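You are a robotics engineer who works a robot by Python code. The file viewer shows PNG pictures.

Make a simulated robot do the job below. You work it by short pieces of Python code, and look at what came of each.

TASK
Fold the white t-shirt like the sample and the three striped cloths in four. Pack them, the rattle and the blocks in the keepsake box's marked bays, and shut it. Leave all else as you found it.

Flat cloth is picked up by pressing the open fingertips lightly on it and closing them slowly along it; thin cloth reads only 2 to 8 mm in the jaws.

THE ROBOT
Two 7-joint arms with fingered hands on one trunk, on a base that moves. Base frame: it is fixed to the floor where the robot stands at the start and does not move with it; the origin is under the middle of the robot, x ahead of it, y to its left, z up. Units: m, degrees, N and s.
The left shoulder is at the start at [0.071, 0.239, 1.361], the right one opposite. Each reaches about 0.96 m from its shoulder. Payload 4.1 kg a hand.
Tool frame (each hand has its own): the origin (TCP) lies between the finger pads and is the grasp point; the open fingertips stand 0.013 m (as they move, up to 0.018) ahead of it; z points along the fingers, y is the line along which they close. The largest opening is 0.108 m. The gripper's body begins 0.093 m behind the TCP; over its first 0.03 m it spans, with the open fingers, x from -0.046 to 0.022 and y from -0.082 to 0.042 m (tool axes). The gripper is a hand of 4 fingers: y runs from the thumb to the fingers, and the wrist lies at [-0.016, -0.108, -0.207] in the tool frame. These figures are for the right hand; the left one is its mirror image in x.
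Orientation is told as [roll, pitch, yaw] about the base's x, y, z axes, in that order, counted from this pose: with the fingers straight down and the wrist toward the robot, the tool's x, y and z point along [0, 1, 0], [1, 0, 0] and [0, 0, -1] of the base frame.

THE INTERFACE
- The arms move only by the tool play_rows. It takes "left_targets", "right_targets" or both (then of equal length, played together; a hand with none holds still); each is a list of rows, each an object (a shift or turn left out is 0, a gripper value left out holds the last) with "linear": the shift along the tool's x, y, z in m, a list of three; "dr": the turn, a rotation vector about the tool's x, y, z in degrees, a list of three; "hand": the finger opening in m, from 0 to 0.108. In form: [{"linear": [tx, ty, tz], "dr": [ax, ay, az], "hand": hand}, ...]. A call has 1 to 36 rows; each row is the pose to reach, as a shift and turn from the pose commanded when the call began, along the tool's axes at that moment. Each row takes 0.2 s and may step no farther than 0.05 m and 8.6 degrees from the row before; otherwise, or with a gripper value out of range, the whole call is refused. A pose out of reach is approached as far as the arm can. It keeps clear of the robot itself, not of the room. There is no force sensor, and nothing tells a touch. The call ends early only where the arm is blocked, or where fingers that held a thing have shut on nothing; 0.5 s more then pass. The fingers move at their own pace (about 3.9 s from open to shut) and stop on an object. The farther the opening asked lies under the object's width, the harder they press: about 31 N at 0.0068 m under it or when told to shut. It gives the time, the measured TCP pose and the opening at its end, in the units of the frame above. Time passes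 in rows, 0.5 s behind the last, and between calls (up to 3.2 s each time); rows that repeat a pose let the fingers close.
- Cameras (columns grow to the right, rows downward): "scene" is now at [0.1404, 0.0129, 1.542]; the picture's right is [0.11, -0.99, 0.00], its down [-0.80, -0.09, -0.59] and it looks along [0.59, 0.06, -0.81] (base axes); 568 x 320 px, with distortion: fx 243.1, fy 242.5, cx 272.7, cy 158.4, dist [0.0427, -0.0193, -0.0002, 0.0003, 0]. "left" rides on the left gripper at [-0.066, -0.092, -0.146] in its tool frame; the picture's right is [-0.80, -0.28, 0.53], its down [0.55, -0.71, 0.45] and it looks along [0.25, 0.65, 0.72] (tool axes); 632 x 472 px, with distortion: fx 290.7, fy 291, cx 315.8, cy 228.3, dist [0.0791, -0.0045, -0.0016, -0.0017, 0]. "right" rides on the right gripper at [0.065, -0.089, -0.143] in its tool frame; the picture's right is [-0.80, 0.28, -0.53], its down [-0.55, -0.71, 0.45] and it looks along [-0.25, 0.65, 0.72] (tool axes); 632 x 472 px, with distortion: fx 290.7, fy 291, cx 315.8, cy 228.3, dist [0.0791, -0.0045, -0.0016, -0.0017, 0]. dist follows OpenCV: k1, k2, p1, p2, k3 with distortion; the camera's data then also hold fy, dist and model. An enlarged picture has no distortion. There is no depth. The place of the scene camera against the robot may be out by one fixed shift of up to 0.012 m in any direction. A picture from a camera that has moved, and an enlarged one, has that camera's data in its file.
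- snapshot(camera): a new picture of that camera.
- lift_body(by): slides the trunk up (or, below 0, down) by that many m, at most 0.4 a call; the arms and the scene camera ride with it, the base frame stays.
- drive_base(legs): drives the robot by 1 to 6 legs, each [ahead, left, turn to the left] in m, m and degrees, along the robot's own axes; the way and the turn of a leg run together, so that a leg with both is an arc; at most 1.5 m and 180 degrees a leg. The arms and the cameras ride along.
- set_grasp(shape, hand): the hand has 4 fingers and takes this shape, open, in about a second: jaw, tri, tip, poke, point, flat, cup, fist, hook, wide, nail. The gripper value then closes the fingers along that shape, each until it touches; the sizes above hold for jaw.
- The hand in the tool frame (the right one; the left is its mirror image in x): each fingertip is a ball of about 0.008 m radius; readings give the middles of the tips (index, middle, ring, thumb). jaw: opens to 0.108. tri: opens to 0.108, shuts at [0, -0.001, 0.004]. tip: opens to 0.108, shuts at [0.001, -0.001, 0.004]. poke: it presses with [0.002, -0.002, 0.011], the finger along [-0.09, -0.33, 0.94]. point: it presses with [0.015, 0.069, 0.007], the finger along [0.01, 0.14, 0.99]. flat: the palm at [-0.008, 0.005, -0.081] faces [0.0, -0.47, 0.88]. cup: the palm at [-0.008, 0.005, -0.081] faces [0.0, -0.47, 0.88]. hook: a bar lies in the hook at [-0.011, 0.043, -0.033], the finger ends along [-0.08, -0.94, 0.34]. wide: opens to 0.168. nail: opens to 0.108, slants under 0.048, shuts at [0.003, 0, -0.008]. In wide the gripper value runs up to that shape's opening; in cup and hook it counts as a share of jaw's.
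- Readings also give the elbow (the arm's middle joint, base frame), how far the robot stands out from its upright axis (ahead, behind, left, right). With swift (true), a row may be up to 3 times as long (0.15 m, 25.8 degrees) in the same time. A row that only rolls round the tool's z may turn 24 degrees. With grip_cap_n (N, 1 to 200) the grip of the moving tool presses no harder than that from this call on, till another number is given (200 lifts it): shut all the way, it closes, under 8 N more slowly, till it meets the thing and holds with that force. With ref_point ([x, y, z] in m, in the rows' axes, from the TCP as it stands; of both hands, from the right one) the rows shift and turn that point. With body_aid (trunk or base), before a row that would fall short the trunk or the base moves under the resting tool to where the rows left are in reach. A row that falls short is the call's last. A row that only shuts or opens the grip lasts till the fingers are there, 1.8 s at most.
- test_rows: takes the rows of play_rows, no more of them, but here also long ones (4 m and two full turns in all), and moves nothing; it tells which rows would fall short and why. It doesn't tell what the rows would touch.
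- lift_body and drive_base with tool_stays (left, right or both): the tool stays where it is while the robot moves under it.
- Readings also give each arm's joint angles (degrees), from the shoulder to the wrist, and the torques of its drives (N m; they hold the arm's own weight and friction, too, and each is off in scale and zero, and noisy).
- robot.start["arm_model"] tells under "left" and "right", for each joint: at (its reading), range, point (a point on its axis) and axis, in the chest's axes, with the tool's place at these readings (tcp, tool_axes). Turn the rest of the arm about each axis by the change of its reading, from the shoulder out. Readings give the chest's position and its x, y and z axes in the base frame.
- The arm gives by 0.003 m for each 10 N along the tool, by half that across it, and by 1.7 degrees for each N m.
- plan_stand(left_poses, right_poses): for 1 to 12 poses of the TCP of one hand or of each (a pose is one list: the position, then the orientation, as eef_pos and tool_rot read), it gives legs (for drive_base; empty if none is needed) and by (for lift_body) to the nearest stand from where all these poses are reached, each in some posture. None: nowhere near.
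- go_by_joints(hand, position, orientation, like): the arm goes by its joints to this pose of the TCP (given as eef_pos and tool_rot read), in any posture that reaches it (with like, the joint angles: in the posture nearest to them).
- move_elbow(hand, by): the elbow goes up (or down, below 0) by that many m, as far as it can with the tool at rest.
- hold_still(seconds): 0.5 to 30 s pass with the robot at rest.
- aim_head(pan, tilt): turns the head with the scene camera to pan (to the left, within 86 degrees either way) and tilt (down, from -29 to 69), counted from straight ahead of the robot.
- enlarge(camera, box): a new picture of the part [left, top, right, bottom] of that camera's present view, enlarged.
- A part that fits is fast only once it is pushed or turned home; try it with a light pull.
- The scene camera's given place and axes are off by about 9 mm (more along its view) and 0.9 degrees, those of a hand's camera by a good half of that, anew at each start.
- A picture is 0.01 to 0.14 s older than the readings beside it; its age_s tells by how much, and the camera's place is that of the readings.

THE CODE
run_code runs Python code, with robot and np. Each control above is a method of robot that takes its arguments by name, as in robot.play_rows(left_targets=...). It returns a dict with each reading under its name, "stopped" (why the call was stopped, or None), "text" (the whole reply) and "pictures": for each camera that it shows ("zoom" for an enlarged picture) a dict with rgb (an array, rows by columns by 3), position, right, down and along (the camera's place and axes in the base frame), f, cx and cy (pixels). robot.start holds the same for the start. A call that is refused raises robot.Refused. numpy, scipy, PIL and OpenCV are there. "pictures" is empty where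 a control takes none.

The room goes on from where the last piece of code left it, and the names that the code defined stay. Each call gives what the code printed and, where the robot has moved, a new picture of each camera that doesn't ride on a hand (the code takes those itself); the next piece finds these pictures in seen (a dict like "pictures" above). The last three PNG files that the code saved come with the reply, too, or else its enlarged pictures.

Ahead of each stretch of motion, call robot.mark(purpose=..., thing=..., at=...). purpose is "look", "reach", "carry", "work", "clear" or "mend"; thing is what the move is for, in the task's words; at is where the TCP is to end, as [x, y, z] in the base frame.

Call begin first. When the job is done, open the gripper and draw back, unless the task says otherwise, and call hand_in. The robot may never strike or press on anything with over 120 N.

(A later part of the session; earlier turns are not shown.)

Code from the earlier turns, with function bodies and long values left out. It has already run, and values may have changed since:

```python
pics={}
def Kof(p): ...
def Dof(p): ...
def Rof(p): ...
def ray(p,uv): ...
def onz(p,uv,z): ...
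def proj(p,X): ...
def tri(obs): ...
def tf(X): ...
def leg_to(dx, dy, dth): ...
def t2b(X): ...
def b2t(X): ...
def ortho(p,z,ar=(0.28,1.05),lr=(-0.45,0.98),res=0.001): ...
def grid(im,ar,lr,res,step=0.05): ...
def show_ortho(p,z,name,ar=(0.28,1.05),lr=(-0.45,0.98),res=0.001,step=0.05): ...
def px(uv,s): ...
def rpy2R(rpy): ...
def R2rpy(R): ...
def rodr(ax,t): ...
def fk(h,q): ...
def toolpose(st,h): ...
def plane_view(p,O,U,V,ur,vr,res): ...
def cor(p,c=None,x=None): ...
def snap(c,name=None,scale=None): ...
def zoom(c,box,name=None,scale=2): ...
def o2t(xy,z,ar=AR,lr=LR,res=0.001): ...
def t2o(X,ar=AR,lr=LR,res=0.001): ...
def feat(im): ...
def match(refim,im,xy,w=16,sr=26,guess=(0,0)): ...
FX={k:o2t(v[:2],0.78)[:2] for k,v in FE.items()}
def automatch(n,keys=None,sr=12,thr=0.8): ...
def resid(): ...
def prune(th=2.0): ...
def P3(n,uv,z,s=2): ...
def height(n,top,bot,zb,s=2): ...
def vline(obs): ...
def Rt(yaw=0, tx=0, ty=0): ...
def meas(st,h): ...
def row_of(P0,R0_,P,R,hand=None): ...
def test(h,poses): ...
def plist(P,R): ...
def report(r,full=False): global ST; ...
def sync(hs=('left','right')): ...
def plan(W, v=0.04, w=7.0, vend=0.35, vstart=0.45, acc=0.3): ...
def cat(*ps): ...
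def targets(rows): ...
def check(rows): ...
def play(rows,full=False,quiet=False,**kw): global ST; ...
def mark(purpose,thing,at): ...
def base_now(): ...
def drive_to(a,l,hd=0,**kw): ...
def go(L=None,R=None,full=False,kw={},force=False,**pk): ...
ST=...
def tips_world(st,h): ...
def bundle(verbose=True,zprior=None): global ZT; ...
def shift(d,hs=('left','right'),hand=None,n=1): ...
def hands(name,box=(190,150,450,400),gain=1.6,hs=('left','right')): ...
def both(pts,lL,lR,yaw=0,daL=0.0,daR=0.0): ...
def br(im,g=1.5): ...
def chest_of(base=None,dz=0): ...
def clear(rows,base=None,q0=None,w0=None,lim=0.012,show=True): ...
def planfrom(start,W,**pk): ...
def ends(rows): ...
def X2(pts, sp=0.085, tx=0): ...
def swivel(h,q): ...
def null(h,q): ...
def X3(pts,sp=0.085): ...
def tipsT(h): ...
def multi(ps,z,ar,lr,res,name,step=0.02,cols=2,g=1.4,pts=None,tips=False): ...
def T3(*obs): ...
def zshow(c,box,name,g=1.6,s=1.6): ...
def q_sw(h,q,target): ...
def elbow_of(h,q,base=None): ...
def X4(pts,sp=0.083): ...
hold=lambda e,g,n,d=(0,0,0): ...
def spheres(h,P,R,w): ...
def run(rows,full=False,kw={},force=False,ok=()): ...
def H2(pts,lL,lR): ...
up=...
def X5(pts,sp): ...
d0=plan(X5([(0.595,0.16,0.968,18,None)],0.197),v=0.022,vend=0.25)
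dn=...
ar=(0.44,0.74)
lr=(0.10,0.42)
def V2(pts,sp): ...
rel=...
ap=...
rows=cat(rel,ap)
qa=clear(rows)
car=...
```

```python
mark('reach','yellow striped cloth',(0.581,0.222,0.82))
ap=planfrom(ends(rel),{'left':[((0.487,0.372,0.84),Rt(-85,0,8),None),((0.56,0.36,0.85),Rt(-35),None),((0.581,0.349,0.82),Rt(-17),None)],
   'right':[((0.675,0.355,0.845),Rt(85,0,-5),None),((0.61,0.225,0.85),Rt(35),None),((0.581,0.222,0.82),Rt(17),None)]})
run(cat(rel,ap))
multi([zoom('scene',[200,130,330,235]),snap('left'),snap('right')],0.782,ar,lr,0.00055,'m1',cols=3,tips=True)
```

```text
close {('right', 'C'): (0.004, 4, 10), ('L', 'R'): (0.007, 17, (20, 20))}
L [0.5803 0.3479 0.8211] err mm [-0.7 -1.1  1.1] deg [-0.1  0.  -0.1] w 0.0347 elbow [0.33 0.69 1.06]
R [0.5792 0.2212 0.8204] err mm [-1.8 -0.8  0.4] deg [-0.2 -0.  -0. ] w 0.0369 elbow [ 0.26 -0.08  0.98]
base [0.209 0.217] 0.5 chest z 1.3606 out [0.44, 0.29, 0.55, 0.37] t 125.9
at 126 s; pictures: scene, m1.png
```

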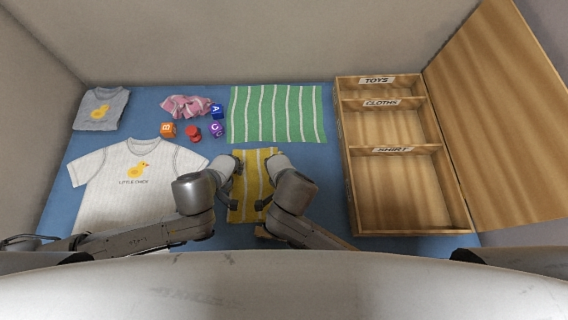

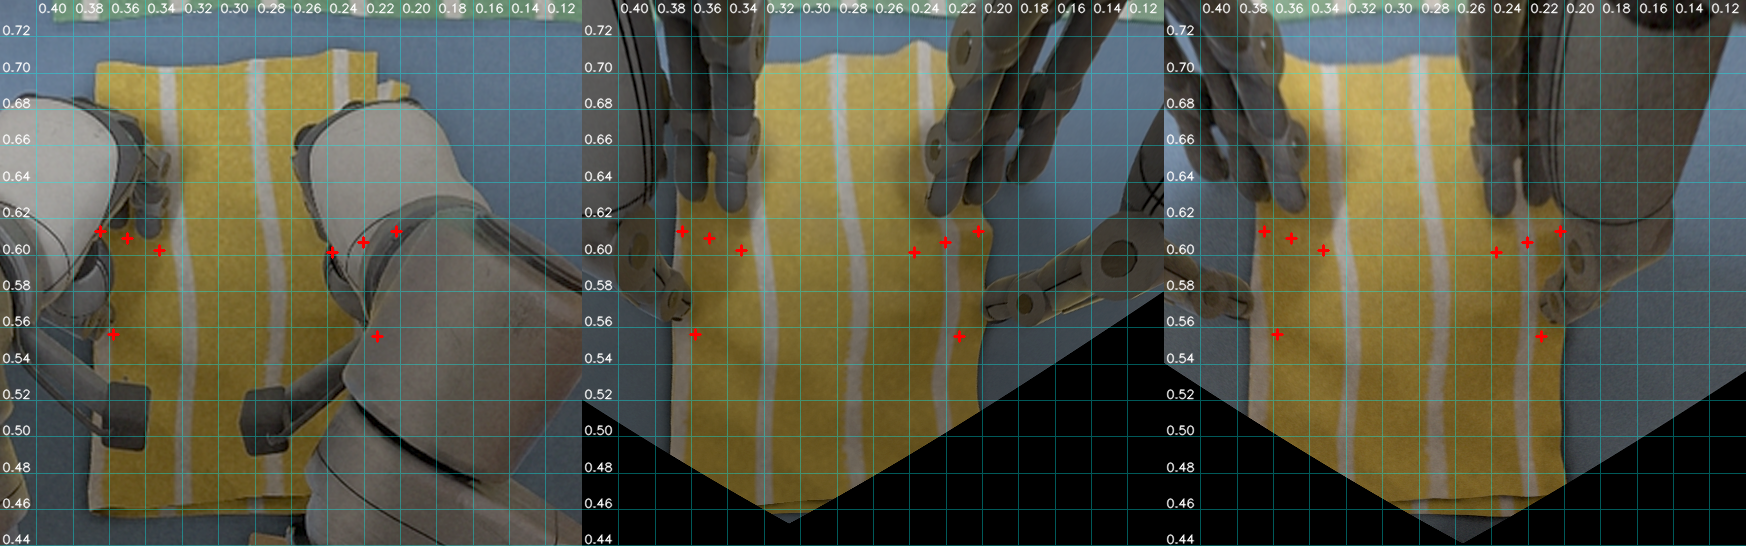

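```python
mark('work','yellow striped cloth',(0.60,0.21,0.935))
dn=plan({'left':[((0.582,0.350,0.7912),None,None)],'right':[((0.5845,0.2235,0.7912),None,None)]},v=0.015,vend=0.2)
run(dn,full=True); play(shift((0,0,0),hand=0,n=1),full=True)
hands('h5',box=(230,170,420,380),gain=1.7)
up=plan(V2([(0.587,0.286,0.85,-18,16,0,None),(0.605,0.27,0.935,-20,14,0,None)],0.128),v=0.022)
run(up)
snap('left','l9',1.3);snap('right','r9',1.3)
```

```text
close {('L', 'R'): (0.006, 2, (20, 20))}
L [0.5808 0.3479 0.7937] err mm [-1.2 -2.1  2.5] deg [-0.3 -0.   0. ] w 0.0347 elbow [0.32 0.68 1.06]
   q [5.2, 41.0, -69.7, 116.5, -16.4, -60.6, 67.2] tau [4.54, 5.72, 2.42, 6.33, -0.78, 0.15, 0.07] 
   tips [[-0.0079, 0.0264, 0.0031], [0.0103, 0.0269, 0.0041], [0.0256, 0.0263, 0.0005], [0.0025, -0.0259, 0.0032]]
R [0.5835 0.2233 0.794 ] err mm [-1.  -0.2  2.8] deg [-0.3  0.  -0.1] w 0.0373 elbow [ 0.26 -0.08  0.98]
   q [-4.3, 12.1, -59.1, 106.5, -23.5, -66.7, 46.5] tau [2.95, -2.31, 0.09, 5.84, -0.65, 0.12, -0.04] 
   tips [[0.0088, 0.0254, 0.0038], [-0.0095, 0.0243, 0.0037], [-0.028, 0.0263, -0.0003], [-0.0023, -0.0269, 0.0033]]
base [0.209 0.217] 0.5 chest z 1.3608 out [0.45, 0.29, 0.54, 0.36] t 127.2
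L [0.5806 0.3472 0.7953] err mm [-1.4 -2.8  4.1] deg [-0.3 -0.1  0. ] w 0.0 elbow [0.32 0.68 1.06]
   q [5.3, 41.0, -69.7, 116.8, -16.2, -60.8, 67.1] tau [4.33, 7.06, 1.77, 4.59, -0.52, -0.54, -0.02] 
   tips [[-0.0113, 0.0052, 0.0051], [0.0158, 0.0065, 0.0041], [0.027, -0.0012, -0.0001], [-0.001, -0.0081, 0.0043]]
R [0.5831 0.2239 0.7949] err mm [-1.4  0.4  3.7] deg [-0.4  0.1 -0.1] w 0.0 elbow [ 0.26 -0.08  0.98]
   q [-4.3, 12.1, -59.1, 106.6, -23.5, -66.7, 46.5] tau [3.28, -1.02, 0.82, 5.22, -0.58, -0.23, -0.15] 
   tips [[0.0092, 0.0039, 0.0049], [-0.0103, 0.0049, 0.0027], [-0.0267, 0.0014, 0.0], [0.0014, -0.0106, 0.0015]]
base [0.209 0.217] 0.5 chest z 1.3606 out [0.43, 0.29, 0.54, 0.36] t 129.7
close {('L', 'R'): (0.006, 0, (20, 20))}
L [0.6036 0.3316 0.9361] err mm [-1.4 -2.4  1.1] deg [-0.2 -0.   0.1] w 0.0 elbow [0.39 0.69 1.08]
R [0.6044 0.2059 0.9356] err mm [-0.6 -0.1  0.6] deg [ 0.   0.2 -0. ] w 0.0 elbow [ 0.33 -0.08  0.99]
base [0.209 0.217] 0.5 chest z 1.3605 out [0.45, 0.29, 0.55, 0.38] t 132.5
at 133 s; pictures: scene, h5.png, l9.png, r9.png
```

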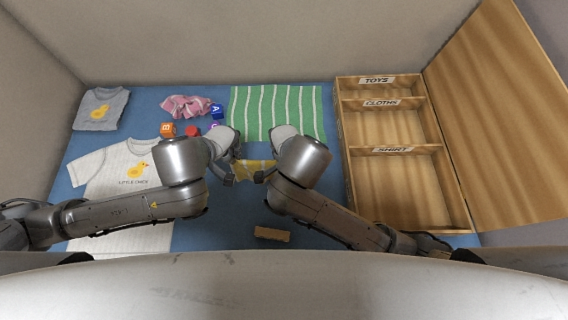

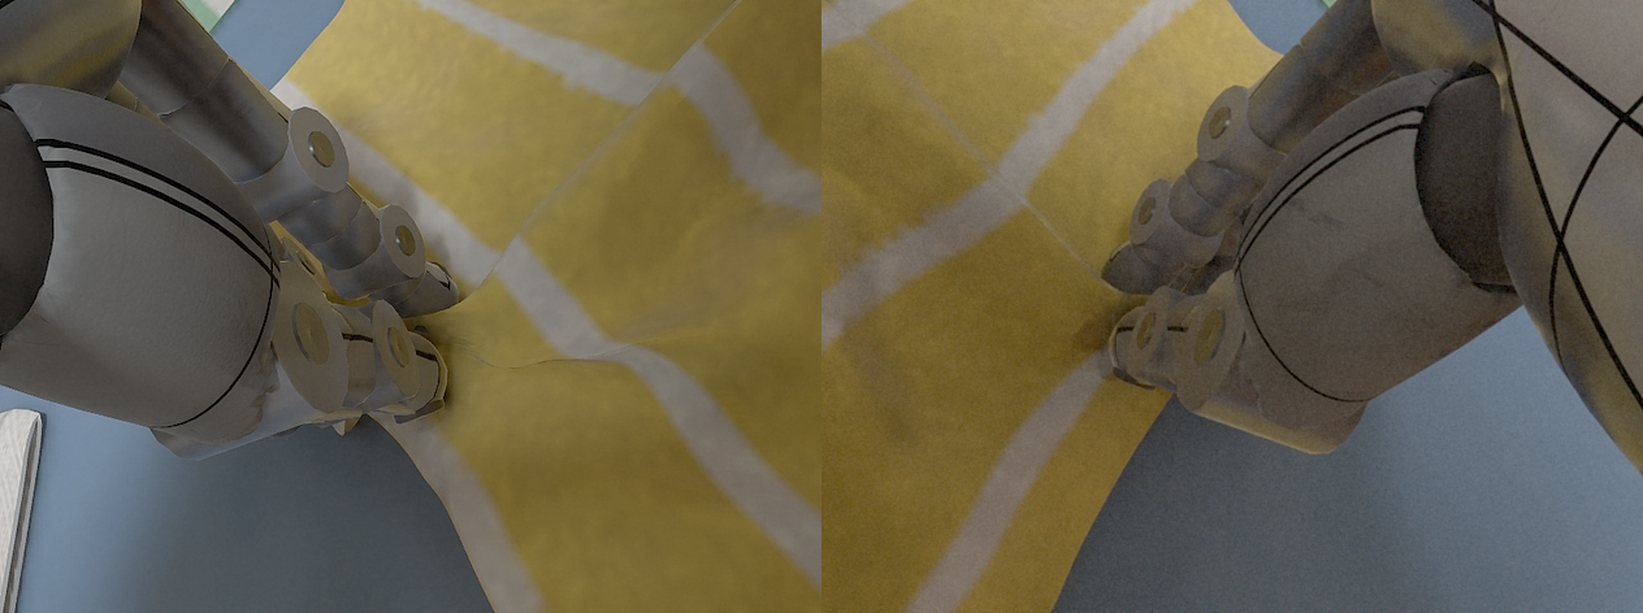

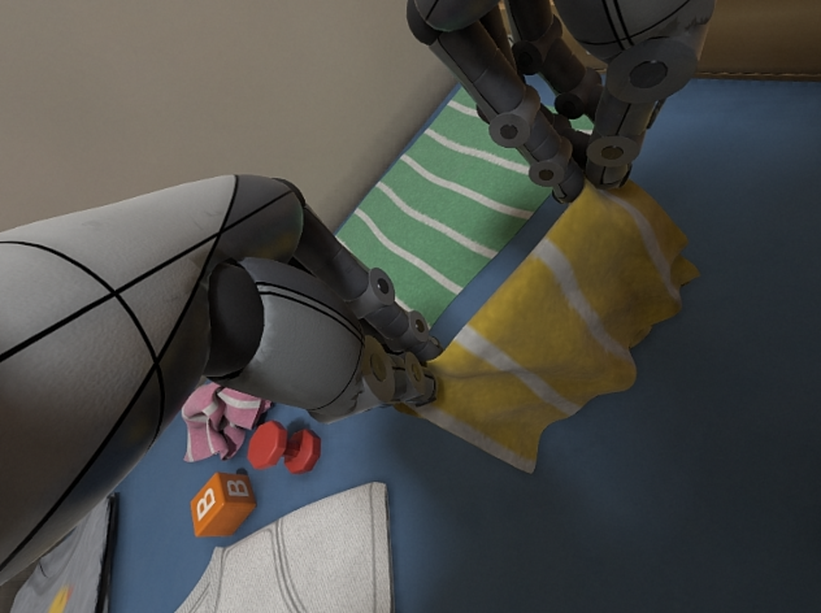

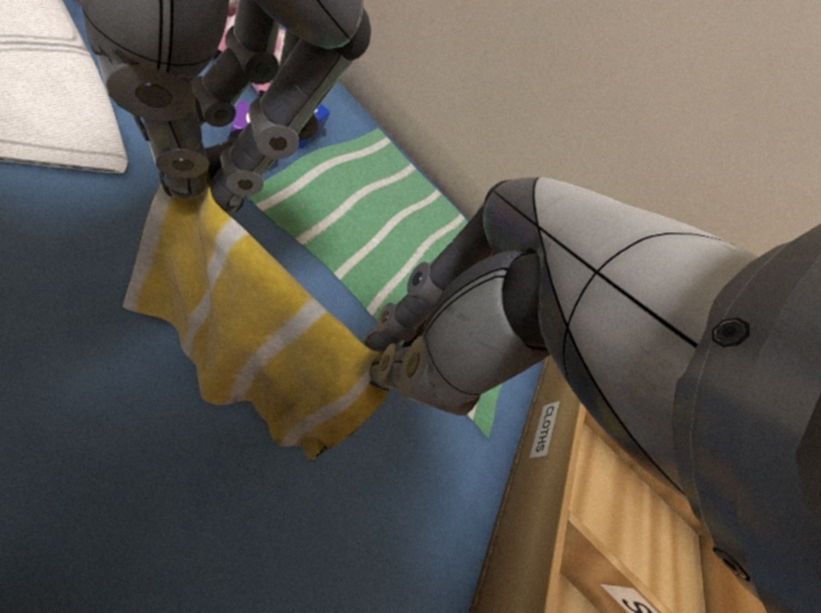

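```python
mark('carry','yellow striped cloth',(0.737,-0.188,0.81))
car=plan(V2([(0.68,0.13,1.0,-26,7,0,None),(0.79,-0.09,1.0,-33,1,5,None),(0.828,-0.125,0.955,-34,0,5,None)],0.128),v=0.035,vend=0.3)
lay=planfrom(ends(car),V2([(0.83,-0.125,0.915,-34,0,5,None),(0.785,-0.125,0.858,-34,0,0,None),(0.735,-0.125,0.808,-34,0,-5,None)],0.128),v=0.018,vstart=0.6)
rows=cat(car,lay); clear(rows); run(rows,full=True)
snap('left','l9',1.3);snap('right','r9',1.3);_=zshow('scene',[325,75,445,165],'za',s=2)
```

```text
left ik worst [ 0.     0.013 17.   ] q end [ 47. -14. -77.  52.  16. -54.  55.] elbow end [0.52 0.3  1.1 ] l range [0.3  0.69]
right ik worst [ 0.     0.004 26.   ] q end [ -0.  35. -16. 100.  22. -59.  22.] elbow end [ 0.31 -0.23  1.04] l range [-0.26 -0.09]
close: {('right', 'lid2'): (-0.014, 16, 25), ('right', 'lid3'): (-0.012, 14, 25), ('L', 'R'): (0.008, 4, (20, 20))}
close {('right', 'lid2'): (-0.014, 16, 25), ('right', 'lid3'): (-0.012, 14, 25), ('L', 'R'): (0.008, 4, (20, 20))}
Traceback (most recent call last):
  File "code69", line 4, in <module>
    rows=cat(car,lay); clear(rows); run(rows,full=True)
                                    ~~~^^^^^^^^^^^^^^^^
  File "code53", line 17, in run
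    if bad and not force: raise RuntimeError('NOT RUN, would touch '+str(bad))
                          ^^^^^^^^^^^^^^^^^^^^^^^^^^^^^^^^^^^^^^^^^^^^^^^^^^^^
RuntimeError: NOT RUN, would touch {('right', 'lid2'): (-0.014, 16, 25), ('right', 'lid3'): (-0.012, 14, 25)}
at 133 s; pictures: scene
```

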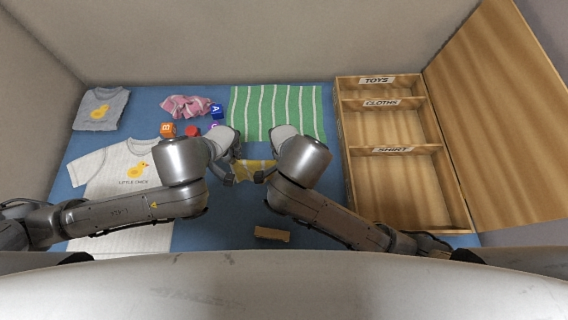

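```python
for yR,yL in ((-8,-42),(-16,-50)):
  for lc in (-0.125,-0.115):
    car=plan(V2([(0.67,0.13,1.0,-28,4,0,None),(0.78,lc+0.035,1.0,yL+1,yR+1,5,None),(0.828,lc,0.955,yL,yR,5,None)],0.128),v=0.035,vend=0.3)
    lay=planfrom(ends(car),V2([(0.83,lc,0.915,yL,yR,5,None),(0.785,lc,0.858,yL,yR,0,None),(0.735,lc,0.808,yL,yR,-5,None)],0.128),v=0.018,vstart=0.6)
    rows=cat(car,lay); print(yR,lc,check(rows)); clear(rows)
q1={'left':ST['left_joint angles'],'right':q_sw('right',ST['right_joint angles'],-5)}
print(swivel('right',ST['right_joint angles']),elbow_of('right',q1['right']))
lc=-0.12;yR=-4;yL=-38
car=plan(V2([(0.67,0.13,1.0,-28,4,0,None),(0.78,lc+0.035,1.0,yL+1,yR+1,5,None),(0.828,lc,0.955,yL,yR,5,None)],0.128),v=0.035,vend=0.3)
lay=planfrom(ends(car),V2([(0.83,lc,0.915,yL,yR,5,None),(0.785,lc,0.858,yL,yR,0,None),(0.735,lc,0.808,yL,yR,-5,None)],0.128),v=0.018,vstart=0.6)
_=clear(cat(car,lay),q0=q1)
```

```text
-8 -0.125 (29, ['every row is in reach'])
left ik worst [ 0.     0.013 17.   ] q end [ 48. -13. -77.  53.  21. -51.  46.] elbow end [0.53 0.3  1.1 ] l range [0.3  0.69]
right ik worst [ 0.     0.004 26.   ] q end [ -0.  32. -15. 100.  15. -62.  30.] elbow end [ 0.31 -0.22  1.03] l range [-0.25 -0.09]
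close: {('right', 'lid2'): (-0.006, 15, 25), ('right', 'lid3'): (-0.001, 16, 25), ('L', 'R'): (0.007, 3, (20, 20))}
-8 -0.115 (28, ['every row is in reach'])
left ik worst [ 0.     0.013 16.   ] q end [ 47. -11. -77.  56.  20. -52.  46.] elbow end [0.53 0.32 1.1 ] l range [0.32 0.69]
right ik worst [ 0.     0.004 25.   ] q end [ -0.  32. -16. 101.  14. -62.  31.] elbow end [ 0.31 -0.22  1.03] l range [-0.24 -0.09]
close: {('left', 'boxL'): (0.007, 26, 14), ('right', 'lid2'): (-0.004, 15, 25), ('right', 'lid3'): (0.002, 15, 25), ('L', 'R'): (0.007, 3, (20, 20))}
-16 -0.125 (29, ['every row is in reach'])
left ik worst [ 0.     0.013 17.   ] q end [ 49. -12. -78.  53.  27. -48.  36.] elbow end [0.54 0.31 1.11] l range [0.31 0.69]
right ik worst [ 0.     0.006 26.   ] q end [ -0.  31. -15. 100.  10. -65.  39.] elbow end [ 0.31 -0.21  1.03] l range [-0.23 -0.09]
close: {('right', 'lid2'): (0.004, 16, 25), ('right', 'lid3'): (0.009, 15, 25), ('L', 'R'): (0.007, 3, (20, 20))}
-16 -0.115 (28, ['every row is in reach'])
left ik worst [ 0.     0.013 16.   ] q end [ 48. -10. -78.  56.  26. -49.  36.] elbow end [0.54 0.32 1.1 ] l range [0.32 0.69]
right ik worst [ 0.     0.006 25.   ] q end [  0.  30. -16. 100.   9. -65.  40.] elbow end [ 0.31 -0.21  1.02] l range [-0.23 -0.09]
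close: {('left', 'boxL'): (0.005, 26, 14), ('right', 'lid2'): (0.007, 15, 25), ('L', 'R'): (0.007, 3, (20, 20))}
15.547749141989918 [ 0.2624 -0.0062  0.9769]
left ik worst [ 0.     0.013 16.   ] q end [ 47. -13. -77.  54.  18. -53.  51.] elbow end [0.53 0.31 1.1 ] l range [0.31 0.69]
right ik worst [ 0.     0.004 25.   ] q end [  0.  18.  -0. 100.  13. -68.   8.] elbow end [ 0.31 -0.14  1.  ] l range [-0.16 -0.01]
close: {('L', 'R'): (0.007, 3, (20, 20))}
at 135 s; pictures: scene
```

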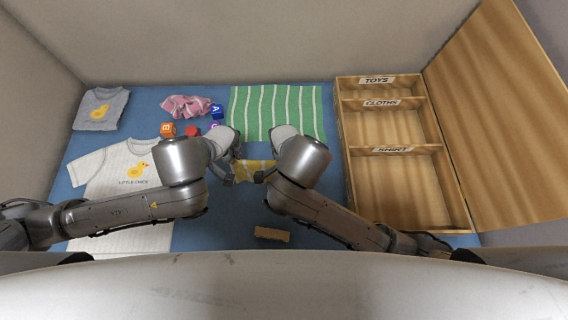

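```python
r=robot.move_elbow(hand='right',by=-0.02); report(r); print(swivel('right',ST['right_joint angles']))
lc=-0.123;yR=-4;yL=-38
car=plan(V2([(0.67,0.13,1.0,-28,4,0,None),(0.78,lc+0.035,1.0,yL+1,yR+1,5,None),(0.828,lc,0.955,yL,yR,5,None)],0.128),v=0.035,vend=0.3)
lay=planfrom(ends(car),V2([(0.83,lc,0.915,yL,yR,5,None),(0.785,lc,0.858,yL,yR,0,None),(0.735,lc,0.808,yL,yR,-5,None)],0.128),v=0.018,vstart=0.6)
rows=cat(car,lay); clear(rows); run(rows,full=True)
snap('left','l9',1.3);snap('right','r9',1.3);_=zshow('scene',[325,75,445,165],'za',s=2)
```

```text
L [0.6038 0.3312 0.9362] err mm [-1.2 -2.8  1.2] deg [-0.1 -0.1  0.1] w 0.0 elbow [0.39 0.69 1.08]
R [0.6047 0.2059 0.9356] err mm [-0.3 -0.1  0.6] deg [ 0.   0.2 -0. ] w 0.0 elbow [ 0.31 -0.06  0.98]
base [0.209 0.217] 0.5 chest z 1.3599 out [0.45, 0.29, 0.55, 0.36] t 135.6
9.07971243195549
left ik worst [ 0.     0.013 17.   ] q end [ 47. -13. -77.  53.  18. -53.  51.] elbow end [0.52 0.3  1.1 ] l range [0.3  0.69]
right ik worst [ 0.     0.004 26.   ] q end [ -0.  28. -10. 100.  17. -63.  20.] elbow end [ 0.3  -0.2   1.02] l range [-0.22 -0.06]
close: {('L', 'R'): (0.007, 3, (20, 20))}
close {('L', 'R'): (0.007, 3, (20, 20))}
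L [ 0.734  -0.0642  0.8104] err mm [-1.  -5.2  2.4] deg [-0.2  0.1 -0.1] w 0.0 elbow [0.58 0.31 1.16]
   q [61.7, -10.1, -100.5, 56.8, 32.4, -45.8, 71.6] tau [17.07, -1.18, 4.11, 0.94, -0.67, -0.54, -0.09] 
   tips [[-0.01, 0.0048, 0.0047], [0.0075, 0.0053, 0.0046], [0.0274, -0.0003, 0.0001], [-0.001, -0.0081, 0.0043]]
R [ 0.7348 -0.1883  0.8093] err mm [-0.2 -1.3  1.3] deg [-0.1  0.3 -0.1] w 0.0 elbow [ 0.3  -0.2   1.02]
   q [-0.9, 29.2, -10.8, 100.7, 17.7, -62.8, 20.9] tau [9.6, 11.18, 5.76, 5.6, -1.78, 0.38, -0.16] 
   tips [[0.0098, 0.0043, 0.0043], [-0.0089, 0.005, 0.0046], [-0.0272, -0.0009, 0.0001], [0.001, -0.008, 0.0032]]
base [0.209 0.217] 0.5 chest z 1.3608 out [0.59, 0.29, 0.32, 0.5] t 142.1
at 142 s; pictures: scene, l9.png, r9.png, za.png
```

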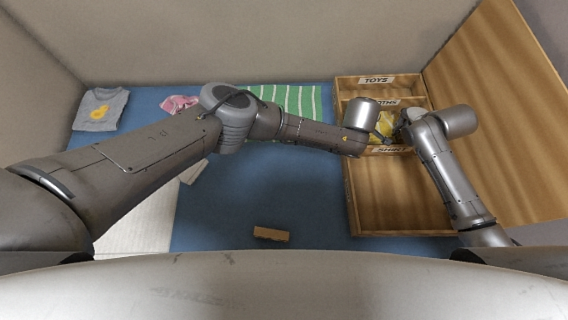

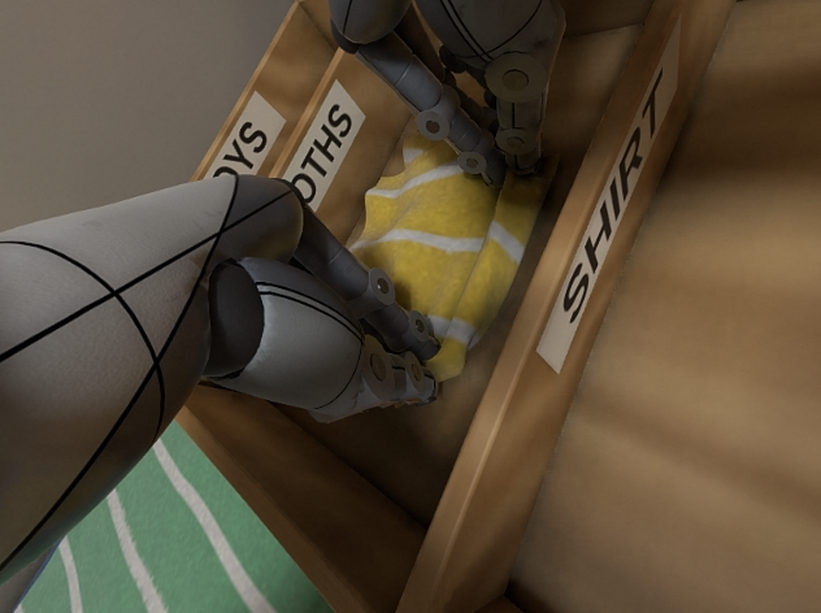

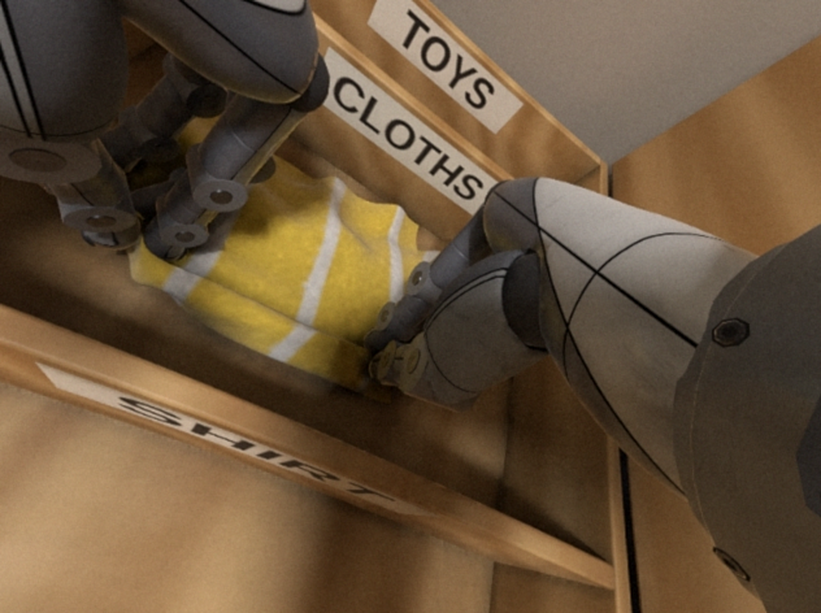

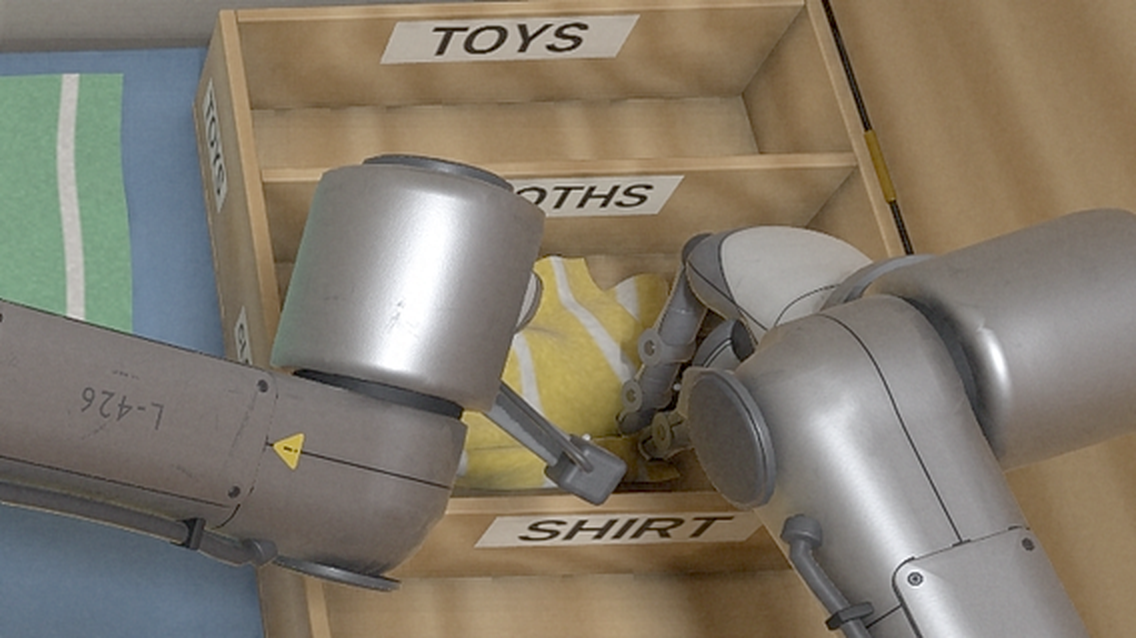

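```python
zshow('left',[250,80,450,310],'zb',g=1.7);zshow('right',[80,100,350,320],'zc',g=1.7)
print(T3(('l9',(467,347),1.3),('r9',(170,298),1.3)),T3(('l9',(519,255),1.3),('r9',(272,357),1.3)),T3(('l9',(352,247),1.3),('r9',(338,178),1.3)),T3(('l9',(366,195),1.3),('r9',(400,206),1.3)))
```

```text
(array([ 0.7195, -0.0862,  0.7916]), [[3.5, -0.1], [0.3, -4.0]]) (array([ 0.7106, -0.1349,  0.8009]), [[1.6, -0.1], [0.2, -1.7]]) (array([ 0.8292, -0.119 ,  0.7967]), [[-0.7, -0.1], [-0.1, 0.7]]) (array([ 0.849 , -0.1628,  0.7897]), [[0.3, 0.0], [0.1, -0.4]])
at 142 s; pictures: zb.png, zc.png
```

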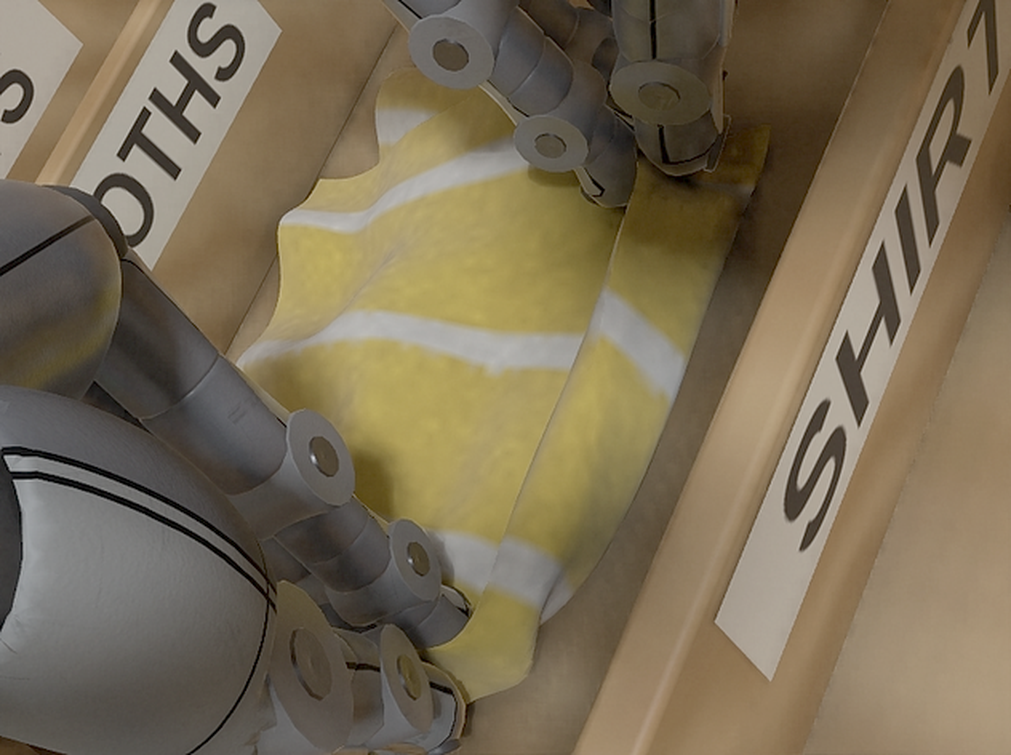

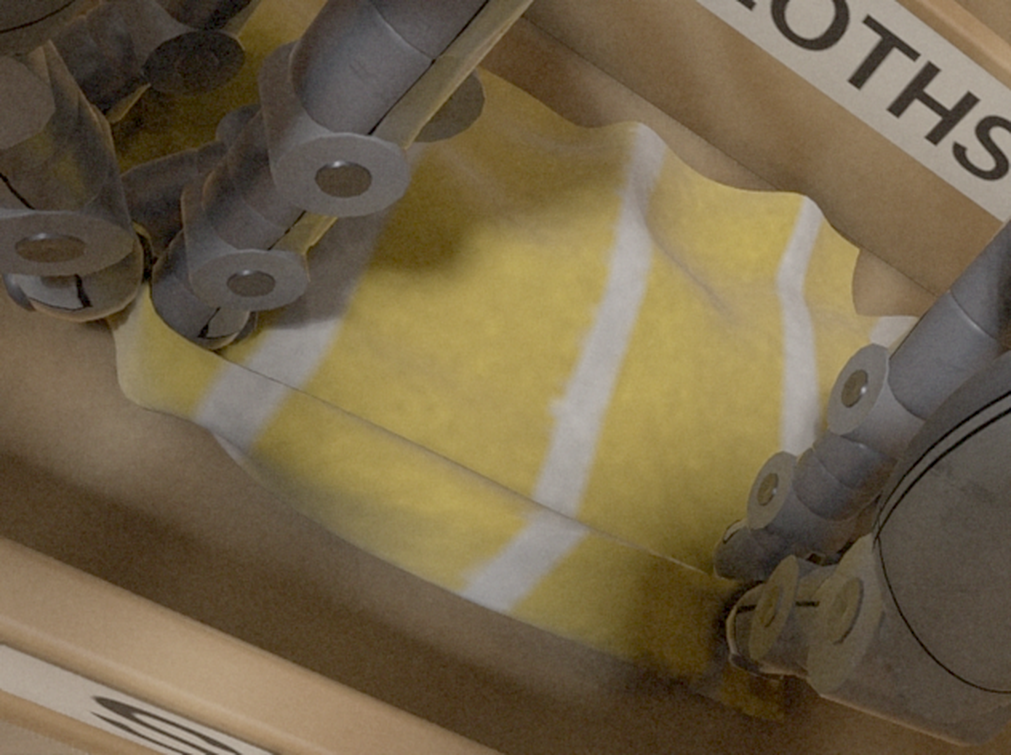

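```python
sync()
mark('mend','yellow striped cloth',(0.862,-0.186,0.915))
up=plan(V2([(0.775,lc,0.905,yL,yR,5,None),(0.825,lc,0.925,yL,yR,12,None),(0.862,lc,0.913,yL,yR,18,None)],0.124),v=0.022,vend=0.25)
clear(up); run(up)
zshow('left',[200,80,480,400],'zb',g=1.7);_=zshow('right',[60,100,400,420],'zc',g=1.7)
```

```text
left ik worst [0.    0.002 9.   ] q end [ 63.  -2. -92.  57.   5. -34.  83.] elbow end [0.61 0.35 1.17] l range [0.31 0.36]
right ik worst [0.    0.007 0.   ] q end [  7.  26.  -7.  98.   9. -49.  22.] elbow end [ 0.36 -0.19  1.02] l range [-0.22 -0.19]
close: {('L', 'R'): (0.011, 0, (20, 20))}
close {('L', 'R'): (0.011, 0, (20, 20))}
L [ 0.8623 -0.0599  0.9109] err mm [ 0.3  1.1 -2.1] deg [ 0.2 -0.2 -0.1] w 0.0 elbow [0.61 0.35 1.18]
R [ 0.8619 -0.1848  0.9112] err mm [-0.1  0.2 -1.8] deg [ 0.2 -0.1  0.1] w 0.0 elbow [ 0.36 -0.18  1.02]
base [0.209 0.217] 0.5 chest z 1.3609 out [0.7, 0.29, 0.31, 0.48] t 145.0
at 145 s; pictures: scene, zb.png, zc.png
```

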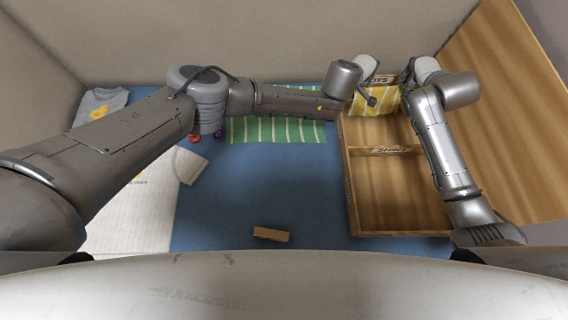

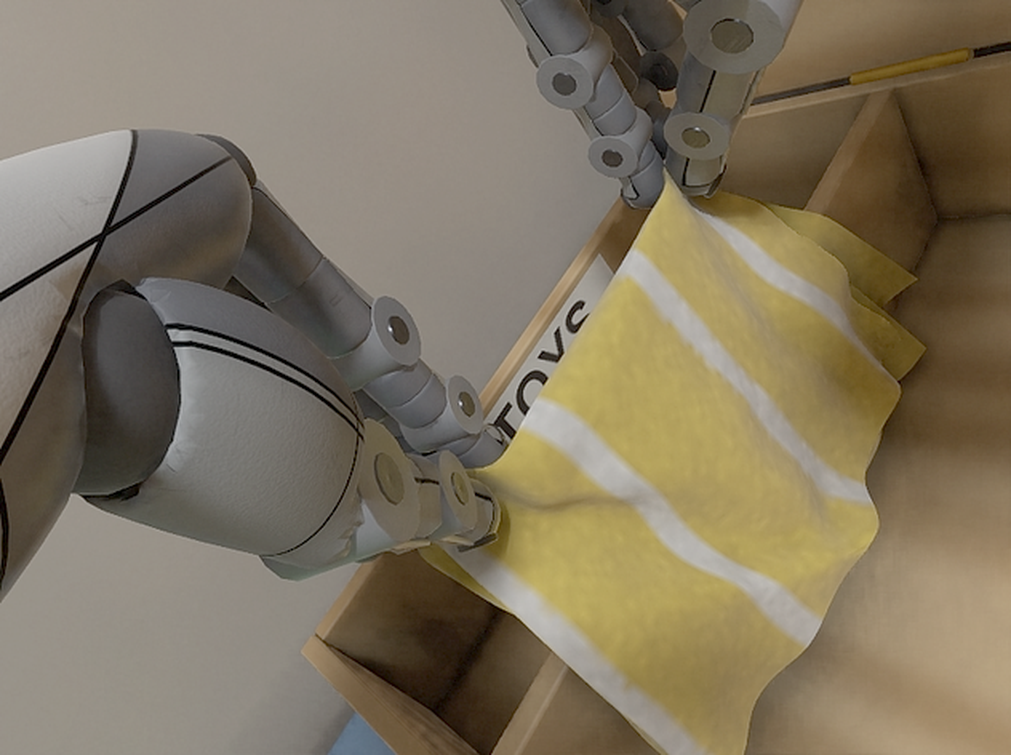

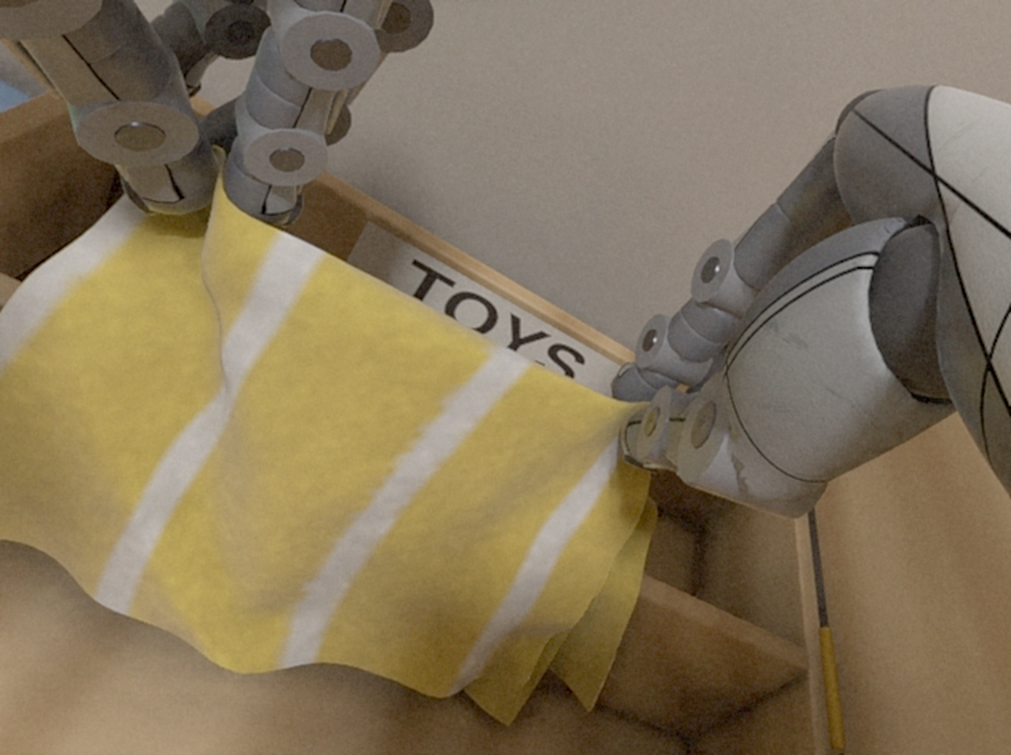

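```python
for a,b in [((815,635),(112,608)),((866,495),(297,665)),((897,383),(455,692)),((925,347),(510,724)),((917,278),(590,712))]:
    print(T3(('zb',a,1.6),('zc',b,1.6)))
```

```text
(array([ 0.8182, -0.0907,  0.8031]), [[1.1, 0.5], [0.7, -1.2]])
(array([ 0.8194, -0.1373,  0.8062]), [[2.3, 0.8], [1.2, -2.5]])
(array([ 0.8271, -0.1829,  0.8042]), [[0.6, 0.2], [0.2, -0.6]])
(array([ 0.828 , -0.2063,  0.7956]), [[0.6, 0.2], [0.2, -0.7]])
(array([ 0.8337, -0.2272,  0.8092]), [[1.0, 0.2], [0.3, -1.1]])
at 145 s; pictures: none, as the robot has not moved
```

```python
mark('carry','yellow striped cloth',(0.722,-0.185,0.83))
lay=plan(V2([(0.838,lc,0.895,yL,yR,14,None),(0.78,lc,0.868,yL,yR,6,None),(0.72,lc,0.832,yL,yR,0,None)],0.124),v=0.018,vstart=0.5)
rel=hold(ends(lay),0.03,5,(0,0,0.006))
out=planfrom(ends(rel),V2([(0.718,lc,0.885,yL,yR,0,None),(0.73,lc+0.07,0.93,yL,yR+3,0,None)],0.135),v=0.03)
rows=cat(lay,rel,out); clear(rows); run(rows)
snap('left','l9',1.3);snap('right','r9',1.3);_=zshow('scene',[335,85,435,155],'za',s=2)
```

```text
left ik worst [0.    0.012 0.   ] q end [ 68.  11. -95.  95.  25. -60.  80.] elbow end [0.64 0.43 1.21] l range [0.33 0.43]
right ik worst [0.    0.004 8.   ] q end [  0.  29. -13. 122.  14. -79.  27.] elbow end [ 0.31 -0.21  1.02] l range [-0.23 -0.19]
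close: {('left', 'div2'): (0.006, 15, 13), ('right', 'div2'): (0.0, 15, 13)}
close {('left', 'div2'): (0.006, 15, 13), ('right', 'div2'): (0.0, 15, 13)}
L [0.7306 0.0178 0.929 ] err mm [ 0.6  3.3 -1. ] deg [ 0.2 -0.1 -0.1] w 0.0314 elbow [0.65 0.43 1.22]
R [ 0.7303 -0.1187  0.9282] err mm [ 0.3  1.8 -1.8] deg [ 0.1 -0.2  0.2] w 0.0284 elbow [ 0.31 -0.2   1.02]
base [0.209 0.217] 0.5 chest z 1.3595 out [0.6, 0.29, 0.31, 0.5] t 151.3
at 151 s; pictures: scene, l9.png, r9.png, za.png
```

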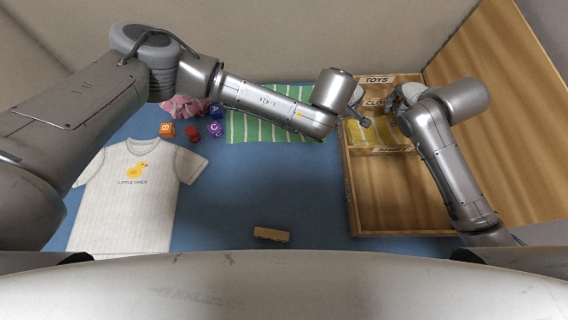

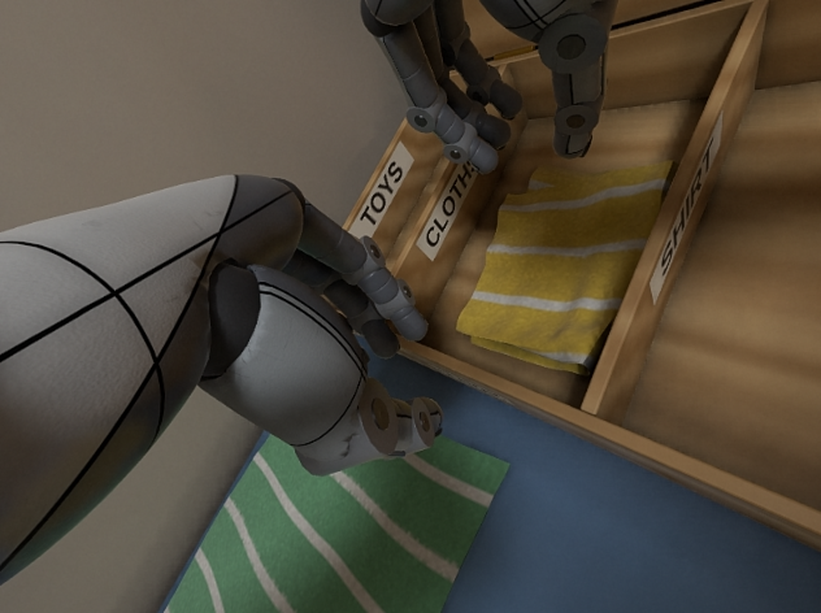

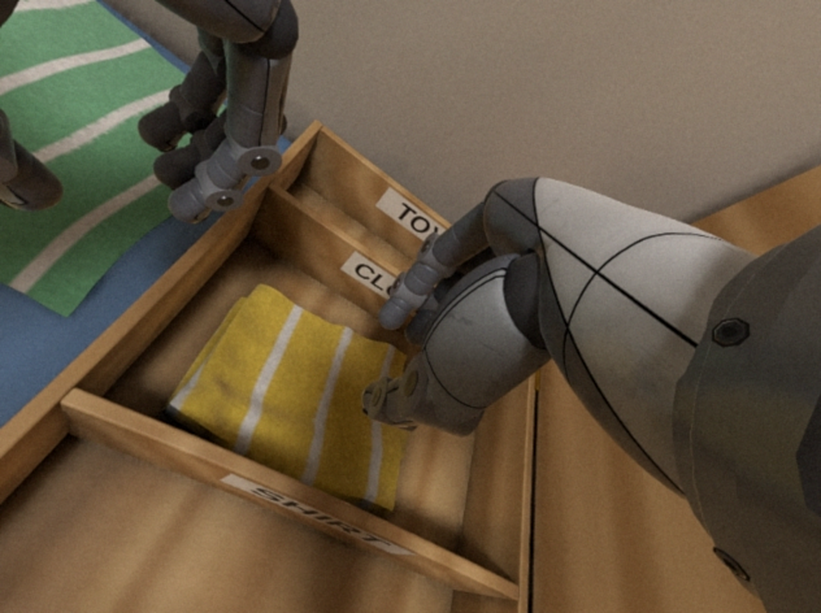

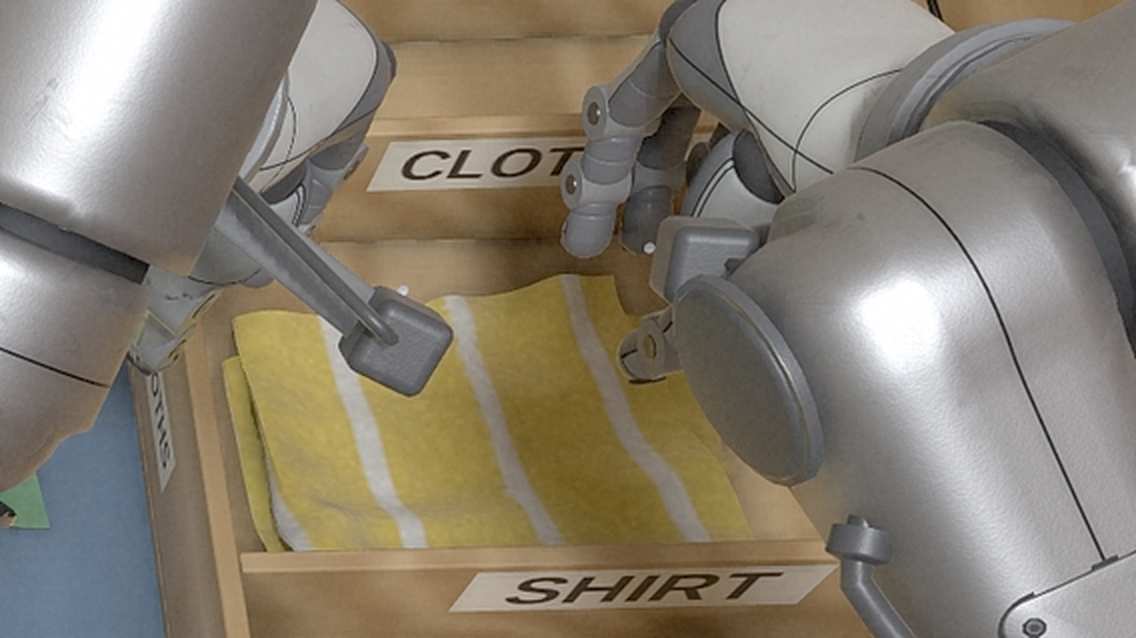

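```python
zshow('left',[330,100,540,310],'zb',g=1.5);zshow('right',[110,200,340,410],'zc',g=1.5)
multi([pics['za'],pics['zb'],pics['zc']],0.795,(0.66,0.87),(-0.30,0.01),0.00055,'m1',cols=3)
for k in ['g0','g3','g6','g7','g10','g13']: print(k,FX[k])
```

```text
g0 [0.9832 0.3703]
g3 [0.9862 0.2184]
g6 [0.9766 0.0679]
g7 [0.7313 0.3716]
g10 [0.7326 0.2232]
g13 [0.7256 0.0724]
at 151 s; pictures: zb.png, zc.png, m1.png
```

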